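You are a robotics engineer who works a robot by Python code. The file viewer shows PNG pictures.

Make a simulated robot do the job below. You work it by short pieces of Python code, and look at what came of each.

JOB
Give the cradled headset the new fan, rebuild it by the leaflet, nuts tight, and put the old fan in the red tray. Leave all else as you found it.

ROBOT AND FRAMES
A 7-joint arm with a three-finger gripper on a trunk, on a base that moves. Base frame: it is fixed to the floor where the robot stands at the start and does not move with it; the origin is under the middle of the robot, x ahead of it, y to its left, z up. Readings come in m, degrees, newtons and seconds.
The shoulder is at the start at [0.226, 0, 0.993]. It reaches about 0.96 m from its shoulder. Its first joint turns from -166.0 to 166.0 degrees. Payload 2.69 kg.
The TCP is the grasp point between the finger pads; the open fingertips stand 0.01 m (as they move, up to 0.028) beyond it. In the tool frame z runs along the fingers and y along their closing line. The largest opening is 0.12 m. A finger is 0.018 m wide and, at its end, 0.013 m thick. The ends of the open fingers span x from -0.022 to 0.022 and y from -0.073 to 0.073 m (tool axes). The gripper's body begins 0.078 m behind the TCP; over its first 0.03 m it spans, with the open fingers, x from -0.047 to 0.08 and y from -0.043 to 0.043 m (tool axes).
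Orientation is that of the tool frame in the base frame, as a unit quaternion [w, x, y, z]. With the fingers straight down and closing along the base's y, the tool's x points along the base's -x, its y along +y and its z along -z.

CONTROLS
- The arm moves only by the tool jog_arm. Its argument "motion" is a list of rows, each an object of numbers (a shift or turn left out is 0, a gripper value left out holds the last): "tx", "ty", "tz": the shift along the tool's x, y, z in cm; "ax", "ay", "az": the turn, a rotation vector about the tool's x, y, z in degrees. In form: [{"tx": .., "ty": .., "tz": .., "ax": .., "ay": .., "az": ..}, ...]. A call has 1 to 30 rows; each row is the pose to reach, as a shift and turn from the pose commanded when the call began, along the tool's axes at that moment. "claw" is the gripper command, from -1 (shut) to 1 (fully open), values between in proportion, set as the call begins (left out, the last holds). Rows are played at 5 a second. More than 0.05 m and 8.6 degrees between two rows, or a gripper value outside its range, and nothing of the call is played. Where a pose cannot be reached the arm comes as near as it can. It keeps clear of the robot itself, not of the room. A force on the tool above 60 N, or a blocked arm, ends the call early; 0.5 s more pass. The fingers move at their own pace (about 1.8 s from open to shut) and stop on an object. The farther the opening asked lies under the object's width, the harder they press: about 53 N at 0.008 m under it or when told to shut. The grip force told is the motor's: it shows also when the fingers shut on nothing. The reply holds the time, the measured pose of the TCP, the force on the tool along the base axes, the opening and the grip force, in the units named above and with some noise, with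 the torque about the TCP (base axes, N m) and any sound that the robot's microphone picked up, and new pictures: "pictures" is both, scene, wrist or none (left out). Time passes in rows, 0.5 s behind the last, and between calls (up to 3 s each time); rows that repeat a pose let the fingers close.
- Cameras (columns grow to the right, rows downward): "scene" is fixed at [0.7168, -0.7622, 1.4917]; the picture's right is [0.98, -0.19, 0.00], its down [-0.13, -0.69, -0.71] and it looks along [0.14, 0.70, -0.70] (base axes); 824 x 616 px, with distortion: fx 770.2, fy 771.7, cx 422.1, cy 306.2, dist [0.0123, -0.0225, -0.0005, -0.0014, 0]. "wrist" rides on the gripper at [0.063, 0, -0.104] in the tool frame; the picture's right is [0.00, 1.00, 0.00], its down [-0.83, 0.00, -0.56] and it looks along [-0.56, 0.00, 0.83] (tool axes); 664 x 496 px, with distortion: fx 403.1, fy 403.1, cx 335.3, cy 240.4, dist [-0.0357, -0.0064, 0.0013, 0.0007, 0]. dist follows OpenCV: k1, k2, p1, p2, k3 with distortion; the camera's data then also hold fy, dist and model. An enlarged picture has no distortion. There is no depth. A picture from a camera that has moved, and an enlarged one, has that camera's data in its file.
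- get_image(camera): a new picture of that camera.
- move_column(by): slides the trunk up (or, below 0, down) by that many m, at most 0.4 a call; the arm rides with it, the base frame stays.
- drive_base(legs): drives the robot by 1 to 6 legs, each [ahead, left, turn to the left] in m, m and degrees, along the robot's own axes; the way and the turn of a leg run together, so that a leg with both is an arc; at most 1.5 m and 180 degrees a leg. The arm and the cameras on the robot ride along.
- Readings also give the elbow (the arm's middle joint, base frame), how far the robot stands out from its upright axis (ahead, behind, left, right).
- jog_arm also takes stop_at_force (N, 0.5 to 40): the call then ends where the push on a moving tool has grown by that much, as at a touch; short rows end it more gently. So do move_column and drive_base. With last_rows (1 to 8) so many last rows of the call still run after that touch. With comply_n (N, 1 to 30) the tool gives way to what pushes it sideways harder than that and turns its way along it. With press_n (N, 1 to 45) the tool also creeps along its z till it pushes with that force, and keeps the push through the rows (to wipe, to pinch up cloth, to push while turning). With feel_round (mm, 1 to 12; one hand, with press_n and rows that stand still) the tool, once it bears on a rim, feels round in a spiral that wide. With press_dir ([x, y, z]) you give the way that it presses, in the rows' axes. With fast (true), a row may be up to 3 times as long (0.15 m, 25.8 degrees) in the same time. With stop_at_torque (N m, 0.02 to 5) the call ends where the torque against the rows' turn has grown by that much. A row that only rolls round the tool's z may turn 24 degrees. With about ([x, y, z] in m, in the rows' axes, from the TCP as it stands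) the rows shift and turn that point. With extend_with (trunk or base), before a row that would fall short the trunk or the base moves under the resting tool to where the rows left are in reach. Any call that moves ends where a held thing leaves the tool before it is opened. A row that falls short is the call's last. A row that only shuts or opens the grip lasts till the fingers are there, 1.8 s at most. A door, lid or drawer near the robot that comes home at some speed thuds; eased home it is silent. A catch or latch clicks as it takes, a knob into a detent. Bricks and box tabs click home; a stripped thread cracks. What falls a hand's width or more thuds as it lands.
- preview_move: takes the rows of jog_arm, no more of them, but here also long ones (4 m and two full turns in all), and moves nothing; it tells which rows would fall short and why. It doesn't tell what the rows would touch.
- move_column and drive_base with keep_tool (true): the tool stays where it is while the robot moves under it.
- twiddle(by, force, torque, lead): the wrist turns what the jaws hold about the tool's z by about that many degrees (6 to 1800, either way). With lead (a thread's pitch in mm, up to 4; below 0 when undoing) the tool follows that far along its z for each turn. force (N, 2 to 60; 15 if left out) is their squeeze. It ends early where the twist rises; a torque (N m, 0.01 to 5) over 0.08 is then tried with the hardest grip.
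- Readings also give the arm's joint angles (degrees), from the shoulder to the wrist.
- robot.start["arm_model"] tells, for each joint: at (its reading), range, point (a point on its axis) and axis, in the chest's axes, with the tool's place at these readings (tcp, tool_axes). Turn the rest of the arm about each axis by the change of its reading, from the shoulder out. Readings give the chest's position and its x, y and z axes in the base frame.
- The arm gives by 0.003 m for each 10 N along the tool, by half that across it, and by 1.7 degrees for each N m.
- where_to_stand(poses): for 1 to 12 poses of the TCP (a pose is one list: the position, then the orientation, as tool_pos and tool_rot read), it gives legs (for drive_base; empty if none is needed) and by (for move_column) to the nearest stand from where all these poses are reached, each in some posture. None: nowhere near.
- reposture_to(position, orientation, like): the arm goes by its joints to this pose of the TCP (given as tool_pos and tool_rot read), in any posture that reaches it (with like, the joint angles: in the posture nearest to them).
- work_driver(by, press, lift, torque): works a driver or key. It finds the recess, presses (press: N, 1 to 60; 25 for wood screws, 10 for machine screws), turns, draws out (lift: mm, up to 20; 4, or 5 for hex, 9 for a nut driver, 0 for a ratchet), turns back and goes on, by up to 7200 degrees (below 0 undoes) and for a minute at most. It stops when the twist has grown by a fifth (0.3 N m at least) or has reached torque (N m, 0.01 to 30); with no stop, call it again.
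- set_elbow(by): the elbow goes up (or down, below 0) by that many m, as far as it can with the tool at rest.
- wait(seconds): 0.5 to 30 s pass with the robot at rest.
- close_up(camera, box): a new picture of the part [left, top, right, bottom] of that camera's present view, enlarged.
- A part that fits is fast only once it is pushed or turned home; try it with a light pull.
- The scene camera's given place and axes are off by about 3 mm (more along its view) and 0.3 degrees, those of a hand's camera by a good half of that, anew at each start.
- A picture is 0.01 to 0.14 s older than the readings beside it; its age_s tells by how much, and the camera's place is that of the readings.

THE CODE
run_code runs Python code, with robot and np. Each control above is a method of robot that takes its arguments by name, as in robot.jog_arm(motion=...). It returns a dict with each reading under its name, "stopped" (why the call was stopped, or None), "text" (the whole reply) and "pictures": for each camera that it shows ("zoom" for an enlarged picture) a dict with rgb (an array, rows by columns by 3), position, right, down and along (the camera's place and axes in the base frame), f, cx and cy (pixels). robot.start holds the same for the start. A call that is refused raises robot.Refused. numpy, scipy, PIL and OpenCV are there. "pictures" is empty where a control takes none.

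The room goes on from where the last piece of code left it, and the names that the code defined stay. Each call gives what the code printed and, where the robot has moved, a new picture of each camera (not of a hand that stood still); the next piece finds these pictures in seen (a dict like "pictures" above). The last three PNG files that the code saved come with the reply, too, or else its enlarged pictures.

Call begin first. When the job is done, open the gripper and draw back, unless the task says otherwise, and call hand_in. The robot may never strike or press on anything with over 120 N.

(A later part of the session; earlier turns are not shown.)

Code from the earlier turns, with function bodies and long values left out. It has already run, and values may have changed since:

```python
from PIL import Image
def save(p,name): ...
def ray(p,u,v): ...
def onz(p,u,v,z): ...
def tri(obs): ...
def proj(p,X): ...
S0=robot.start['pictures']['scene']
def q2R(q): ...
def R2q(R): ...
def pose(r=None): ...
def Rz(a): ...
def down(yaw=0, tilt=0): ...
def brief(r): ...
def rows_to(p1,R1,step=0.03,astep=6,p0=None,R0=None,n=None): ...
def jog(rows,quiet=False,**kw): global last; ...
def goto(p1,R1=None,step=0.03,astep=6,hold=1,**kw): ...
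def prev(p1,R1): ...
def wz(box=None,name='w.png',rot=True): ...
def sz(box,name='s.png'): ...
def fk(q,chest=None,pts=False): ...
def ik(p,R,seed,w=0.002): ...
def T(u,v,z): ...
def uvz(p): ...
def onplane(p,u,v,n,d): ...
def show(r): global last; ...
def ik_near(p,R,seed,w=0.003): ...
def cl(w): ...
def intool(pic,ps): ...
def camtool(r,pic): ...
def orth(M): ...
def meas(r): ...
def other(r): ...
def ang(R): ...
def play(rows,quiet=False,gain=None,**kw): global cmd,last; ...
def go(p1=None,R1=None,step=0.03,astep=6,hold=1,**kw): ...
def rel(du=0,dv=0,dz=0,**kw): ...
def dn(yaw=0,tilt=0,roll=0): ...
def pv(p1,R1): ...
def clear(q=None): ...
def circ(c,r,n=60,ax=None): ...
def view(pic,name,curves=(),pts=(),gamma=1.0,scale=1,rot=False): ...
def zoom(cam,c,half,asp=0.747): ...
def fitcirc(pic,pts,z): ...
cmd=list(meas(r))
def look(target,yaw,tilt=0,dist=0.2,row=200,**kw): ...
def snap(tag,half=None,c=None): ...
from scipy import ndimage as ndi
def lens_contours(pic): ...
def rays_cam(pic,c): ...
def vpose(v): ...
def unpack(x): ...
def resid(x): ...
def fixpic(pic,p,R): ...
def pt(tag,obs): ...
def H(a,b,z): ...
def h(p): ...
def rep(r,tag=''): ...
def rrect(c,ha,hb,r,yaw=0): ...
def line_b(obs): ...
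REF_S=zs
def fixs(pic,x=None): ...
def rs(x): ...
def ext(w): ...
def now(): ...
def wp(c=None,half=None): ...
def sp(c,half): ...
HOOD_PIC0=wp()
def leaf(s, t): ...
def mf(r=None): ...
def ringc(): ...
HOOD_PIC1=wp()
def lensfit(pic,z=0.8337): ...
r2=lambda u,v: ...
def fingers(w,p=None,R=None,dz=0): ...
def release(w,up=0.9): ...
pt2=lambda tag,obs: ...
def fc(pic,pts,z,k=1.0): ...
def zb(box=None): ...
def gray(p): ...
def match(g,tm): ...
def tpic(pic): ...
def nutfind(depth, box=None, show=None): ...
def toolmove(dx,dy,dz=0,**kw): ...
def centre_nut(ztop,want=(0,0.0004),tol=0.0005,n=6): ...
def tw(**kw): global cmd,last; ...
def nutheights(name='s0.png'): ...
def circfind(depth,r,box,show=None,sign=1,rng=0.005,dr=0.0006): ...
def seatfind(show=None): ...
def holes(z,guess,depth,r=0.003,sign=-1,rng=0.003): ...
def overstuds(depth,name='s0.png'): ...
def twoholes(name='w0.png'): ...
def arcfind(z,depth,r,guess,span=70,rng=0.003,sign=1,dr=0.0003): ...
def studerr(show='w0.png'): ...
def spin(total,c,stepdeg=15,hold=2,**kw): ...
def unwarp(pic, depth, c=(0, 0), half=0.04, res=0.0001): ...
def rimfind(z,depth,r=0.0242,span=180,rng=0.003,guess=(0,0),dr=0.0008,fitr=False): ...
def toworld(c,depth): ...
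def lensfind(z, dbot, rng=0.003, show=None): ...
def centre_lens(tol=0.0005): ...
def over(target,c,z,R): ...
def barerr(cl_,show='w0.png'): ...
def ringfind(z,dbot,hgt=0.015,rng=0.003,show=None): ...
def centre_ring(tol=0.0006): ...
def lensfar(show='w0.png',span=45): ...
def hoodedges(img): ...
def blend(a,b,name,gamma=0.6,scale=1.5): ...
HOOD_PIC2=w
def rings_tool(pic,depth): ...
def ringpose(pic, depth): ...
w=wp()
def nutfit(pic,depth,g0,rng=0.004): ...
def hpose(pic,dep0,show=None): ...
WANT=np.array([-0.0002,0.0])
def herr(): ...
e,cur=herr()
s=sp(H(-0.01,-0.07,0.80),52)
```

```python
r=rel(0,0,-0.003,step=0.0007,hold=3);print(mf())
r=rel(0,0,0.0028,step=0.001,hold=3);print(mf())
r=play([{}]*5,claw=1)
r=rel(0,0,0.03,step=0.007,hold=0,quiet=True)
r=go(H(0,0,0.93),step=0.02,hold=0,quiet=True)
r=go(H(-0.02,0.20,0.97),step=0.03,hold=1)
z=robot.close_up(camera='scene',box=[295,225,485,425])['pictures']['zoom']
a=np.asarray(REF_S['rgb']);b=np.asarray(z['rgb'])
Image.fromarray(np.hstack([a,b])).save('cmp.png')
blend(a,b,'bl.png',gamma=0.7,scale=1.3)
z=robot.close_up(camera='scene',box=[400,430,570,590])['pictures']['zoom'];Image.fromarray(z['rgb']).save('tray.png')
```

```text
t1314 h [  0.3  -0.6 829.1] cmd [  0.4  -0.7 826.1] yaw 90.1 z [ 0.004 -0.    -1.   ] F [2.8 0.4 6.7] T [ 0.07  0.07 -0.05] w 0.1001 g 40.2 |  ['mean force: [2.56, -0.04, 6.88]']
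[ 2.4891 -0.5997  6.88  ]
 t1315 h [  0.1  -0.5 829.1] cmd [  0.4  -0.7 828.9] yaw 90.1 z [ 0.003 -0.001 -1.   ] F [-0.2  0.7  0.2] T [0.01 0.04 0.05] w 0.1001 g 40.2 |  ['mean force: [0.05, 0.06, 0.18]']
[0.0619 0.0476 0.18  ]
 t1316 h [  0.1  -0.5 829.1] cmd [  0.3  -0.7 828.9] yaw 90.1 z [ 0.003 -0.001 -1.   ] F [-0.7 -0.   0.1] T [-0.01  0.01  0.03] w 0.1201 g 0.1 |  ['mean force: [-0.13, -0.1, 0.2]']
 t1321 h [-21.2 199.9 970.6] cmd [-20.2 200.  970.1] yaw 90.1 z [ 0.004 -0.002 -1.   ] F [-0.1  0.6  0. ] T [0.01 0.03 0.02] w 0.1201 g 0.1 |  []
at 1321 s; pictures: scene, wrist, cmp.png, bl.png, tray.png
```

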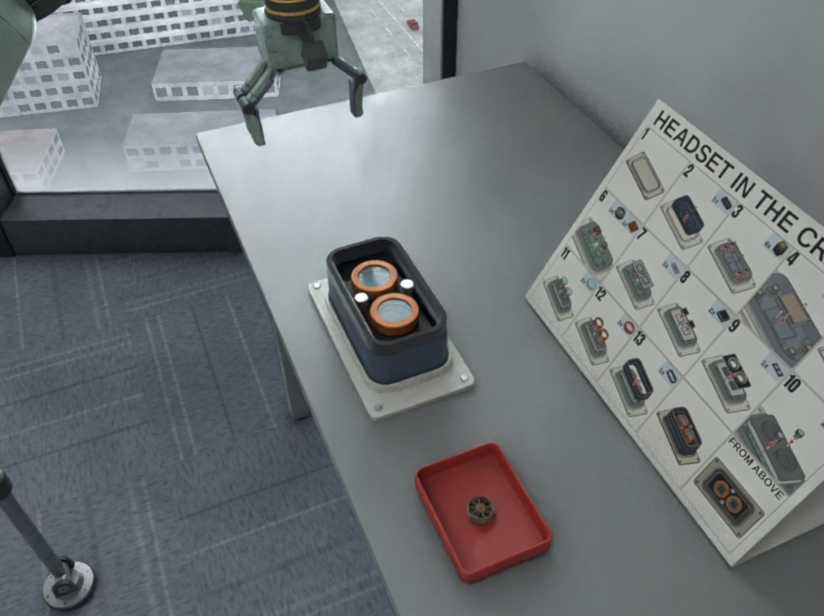

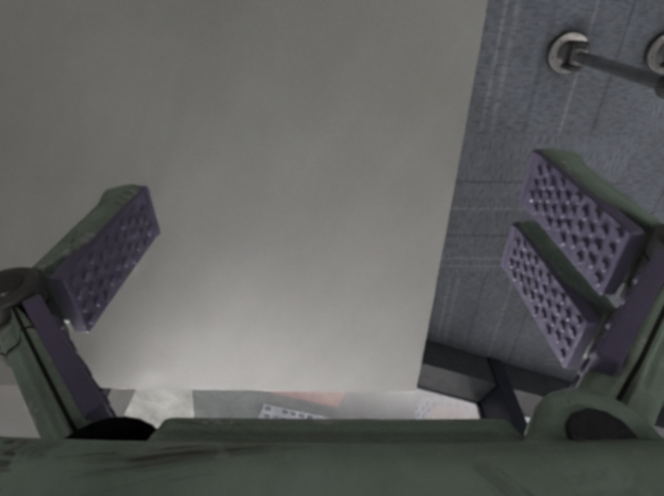

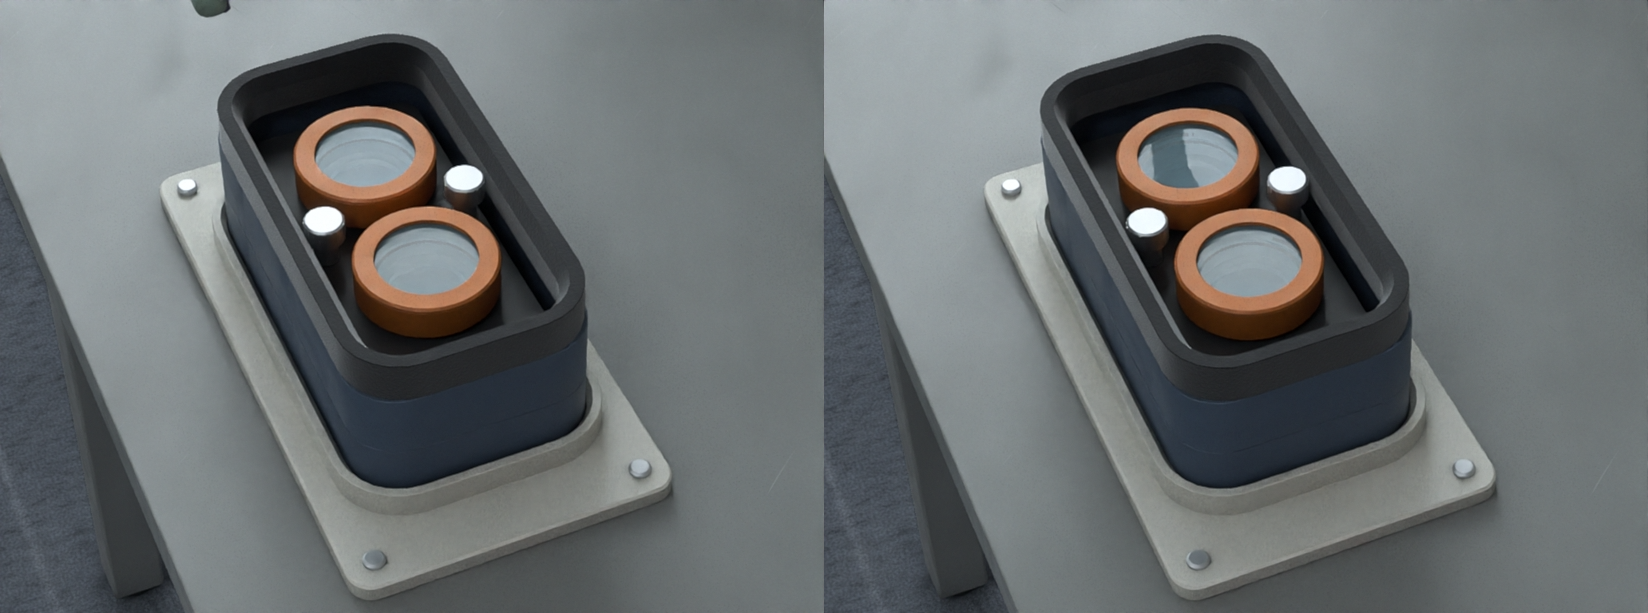

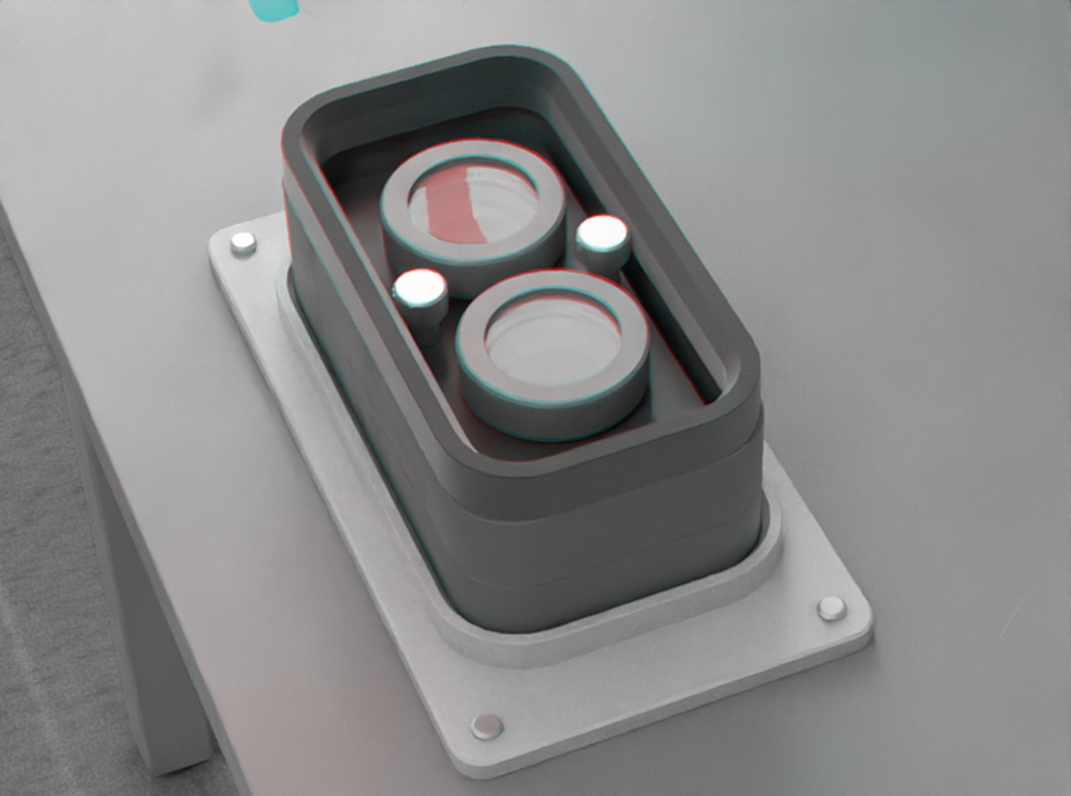

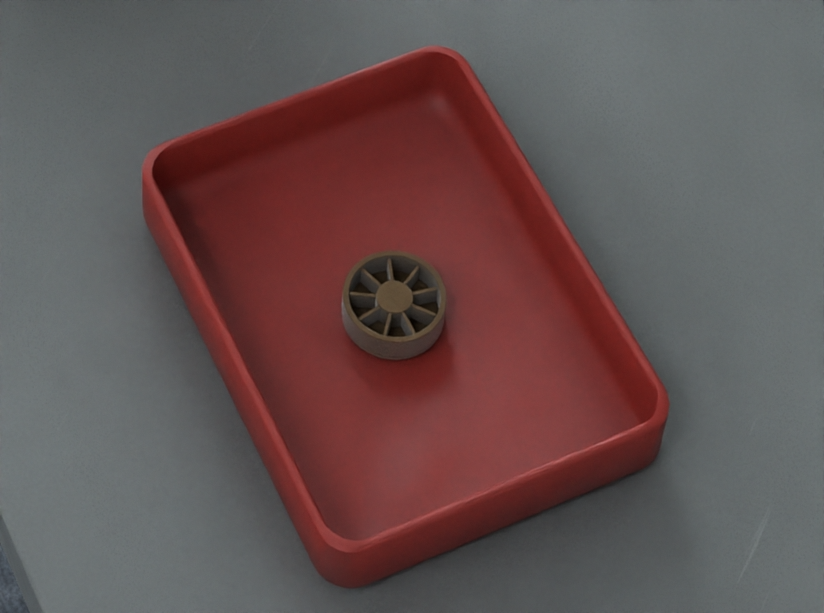

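```python
r=go(H(-0.12,0.22,1.02),step=0.03,hold=1)
r=robot.wait(seconds=2)
s=robot.get_image(camera='scene')['pictures']['scene']
blend(robot.start['pictures']['scene']['rgb'] if 'pictures' in robot.start else S0['rgb'],s['rgb'],'bl.png',gamma=0.8,scale=1.4)
print(r['text'])
```

```text
t1322 h [-119.1  217.8 1020.3] cmd [-119.8  219.6 1020.1] yaw 90.1 z [ 0.004 -0.001 -1.   ] F [-0.7 -0.8  0.7] T [-0.02 -0.02  0.03] w 0.1201 g 0.1 |  []
time: 1324.5
tool_pos: [0.635, 0.1049, 1.0196]
tool_rot: [-0.001, 0.781, -0.624, 0.001]
contact_force: [-0.3, -0.1, 0.4]
mean force: [0.05, 0.24, 0.1]
wrist_torque: [-0.01, 0.0, -0.02]
width: 0.1201
grip_force: 0.1
joint angles: [-77.0, 110.4, 60.0, 114.2, 58.0, 106.4, 42.3]
elbow: [0.3388, 0.2735, 1.1358]
trunk travel left (down, up): [-0.571, 0.043]
robot x, y, heading: [0.0851, -0.1042, 12.6]
stands out: [0.664, 0.306, 0.389, 0.306]
chest position: [0.2069, -0.0776, 0.9935]
chest axes: [[0.9764, 0.216, 0.0], [-0.216, 0.9764, 0.0], [0.0, 0.0, 1.0]]
at 1325 s; pictures: scene, wrist, bl.png
```

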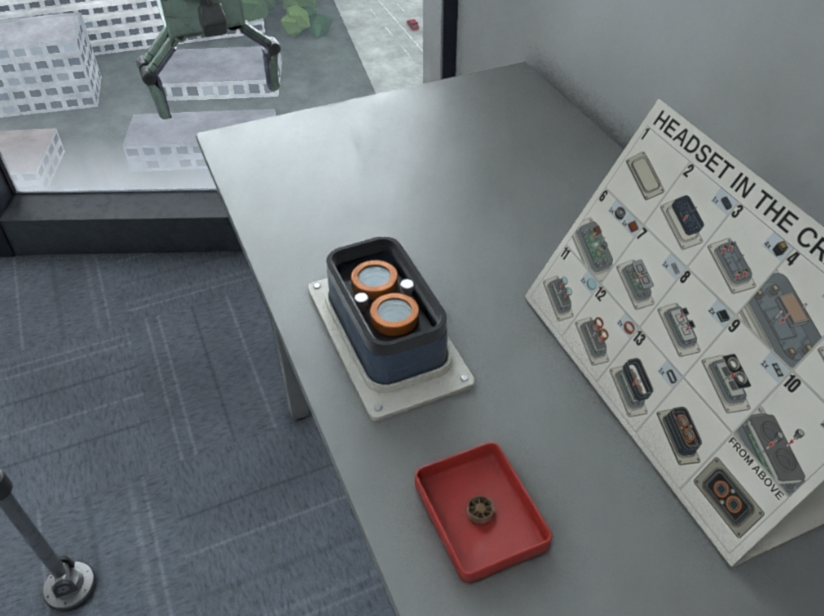

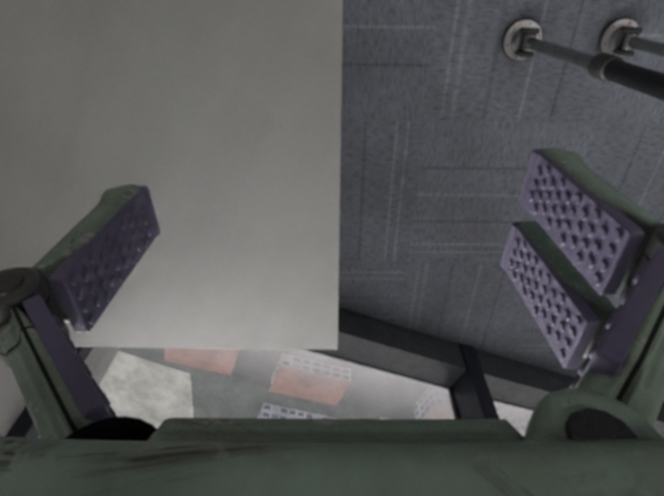

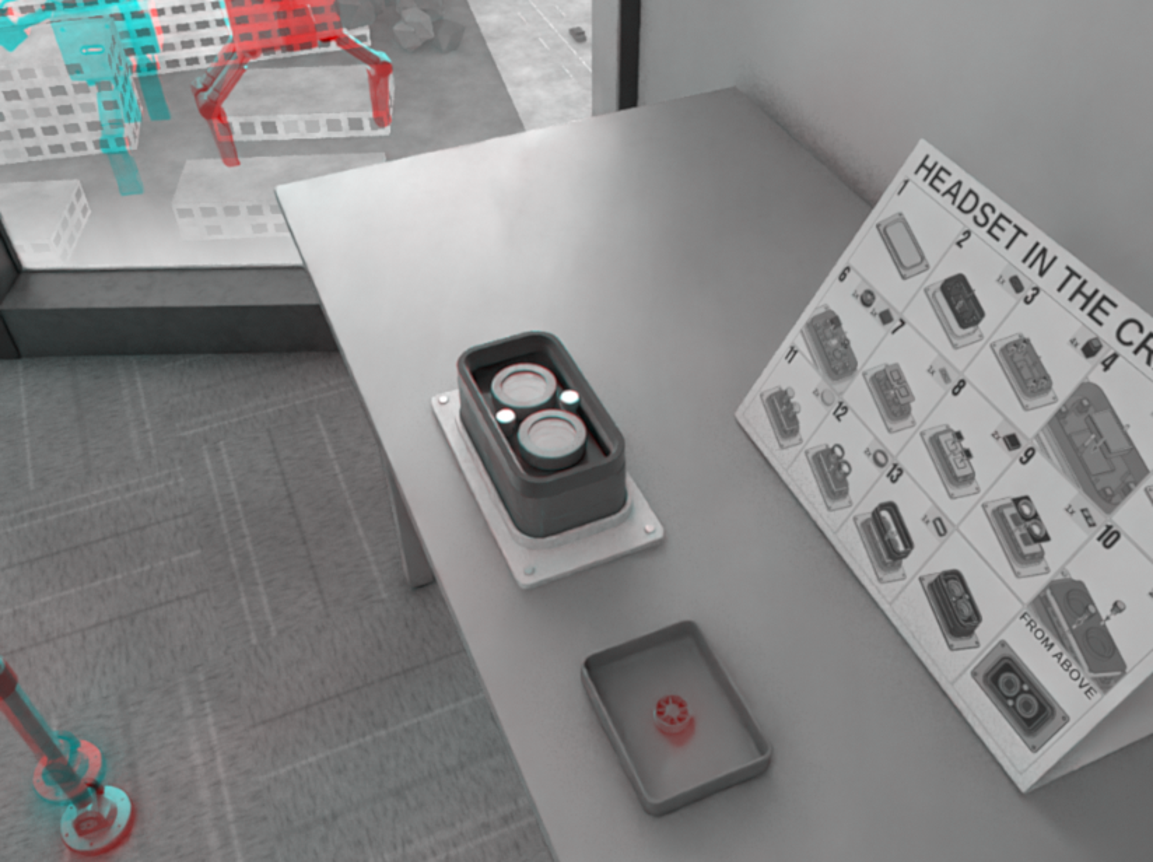

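```python
S=fixs(S0)
for name,px,base in [('start',(48,550),(0,0,0)),('now',(68,585),(0.0851,-0.1042,12.6))]:
    p=onz(S,*px,0.02);d=Rz(-base[2])@np.r_[p[:2]-base[:2],0]
    print(name,p.round(3),'in the robot frame',d[:2].round(3),np.linalg.norm(d).round(3))
```

```text
start [0.115 0.149 0.02 ] in the robot frame [0.115 0.149] 0.189
now [0.165 0.064 0.02 ] in the robot frame [0.114 0.147] 0.186
at 1325 s; pictures: none, as the robot has not moved
```

Request:
hand_in()

```text
Handed in.
```

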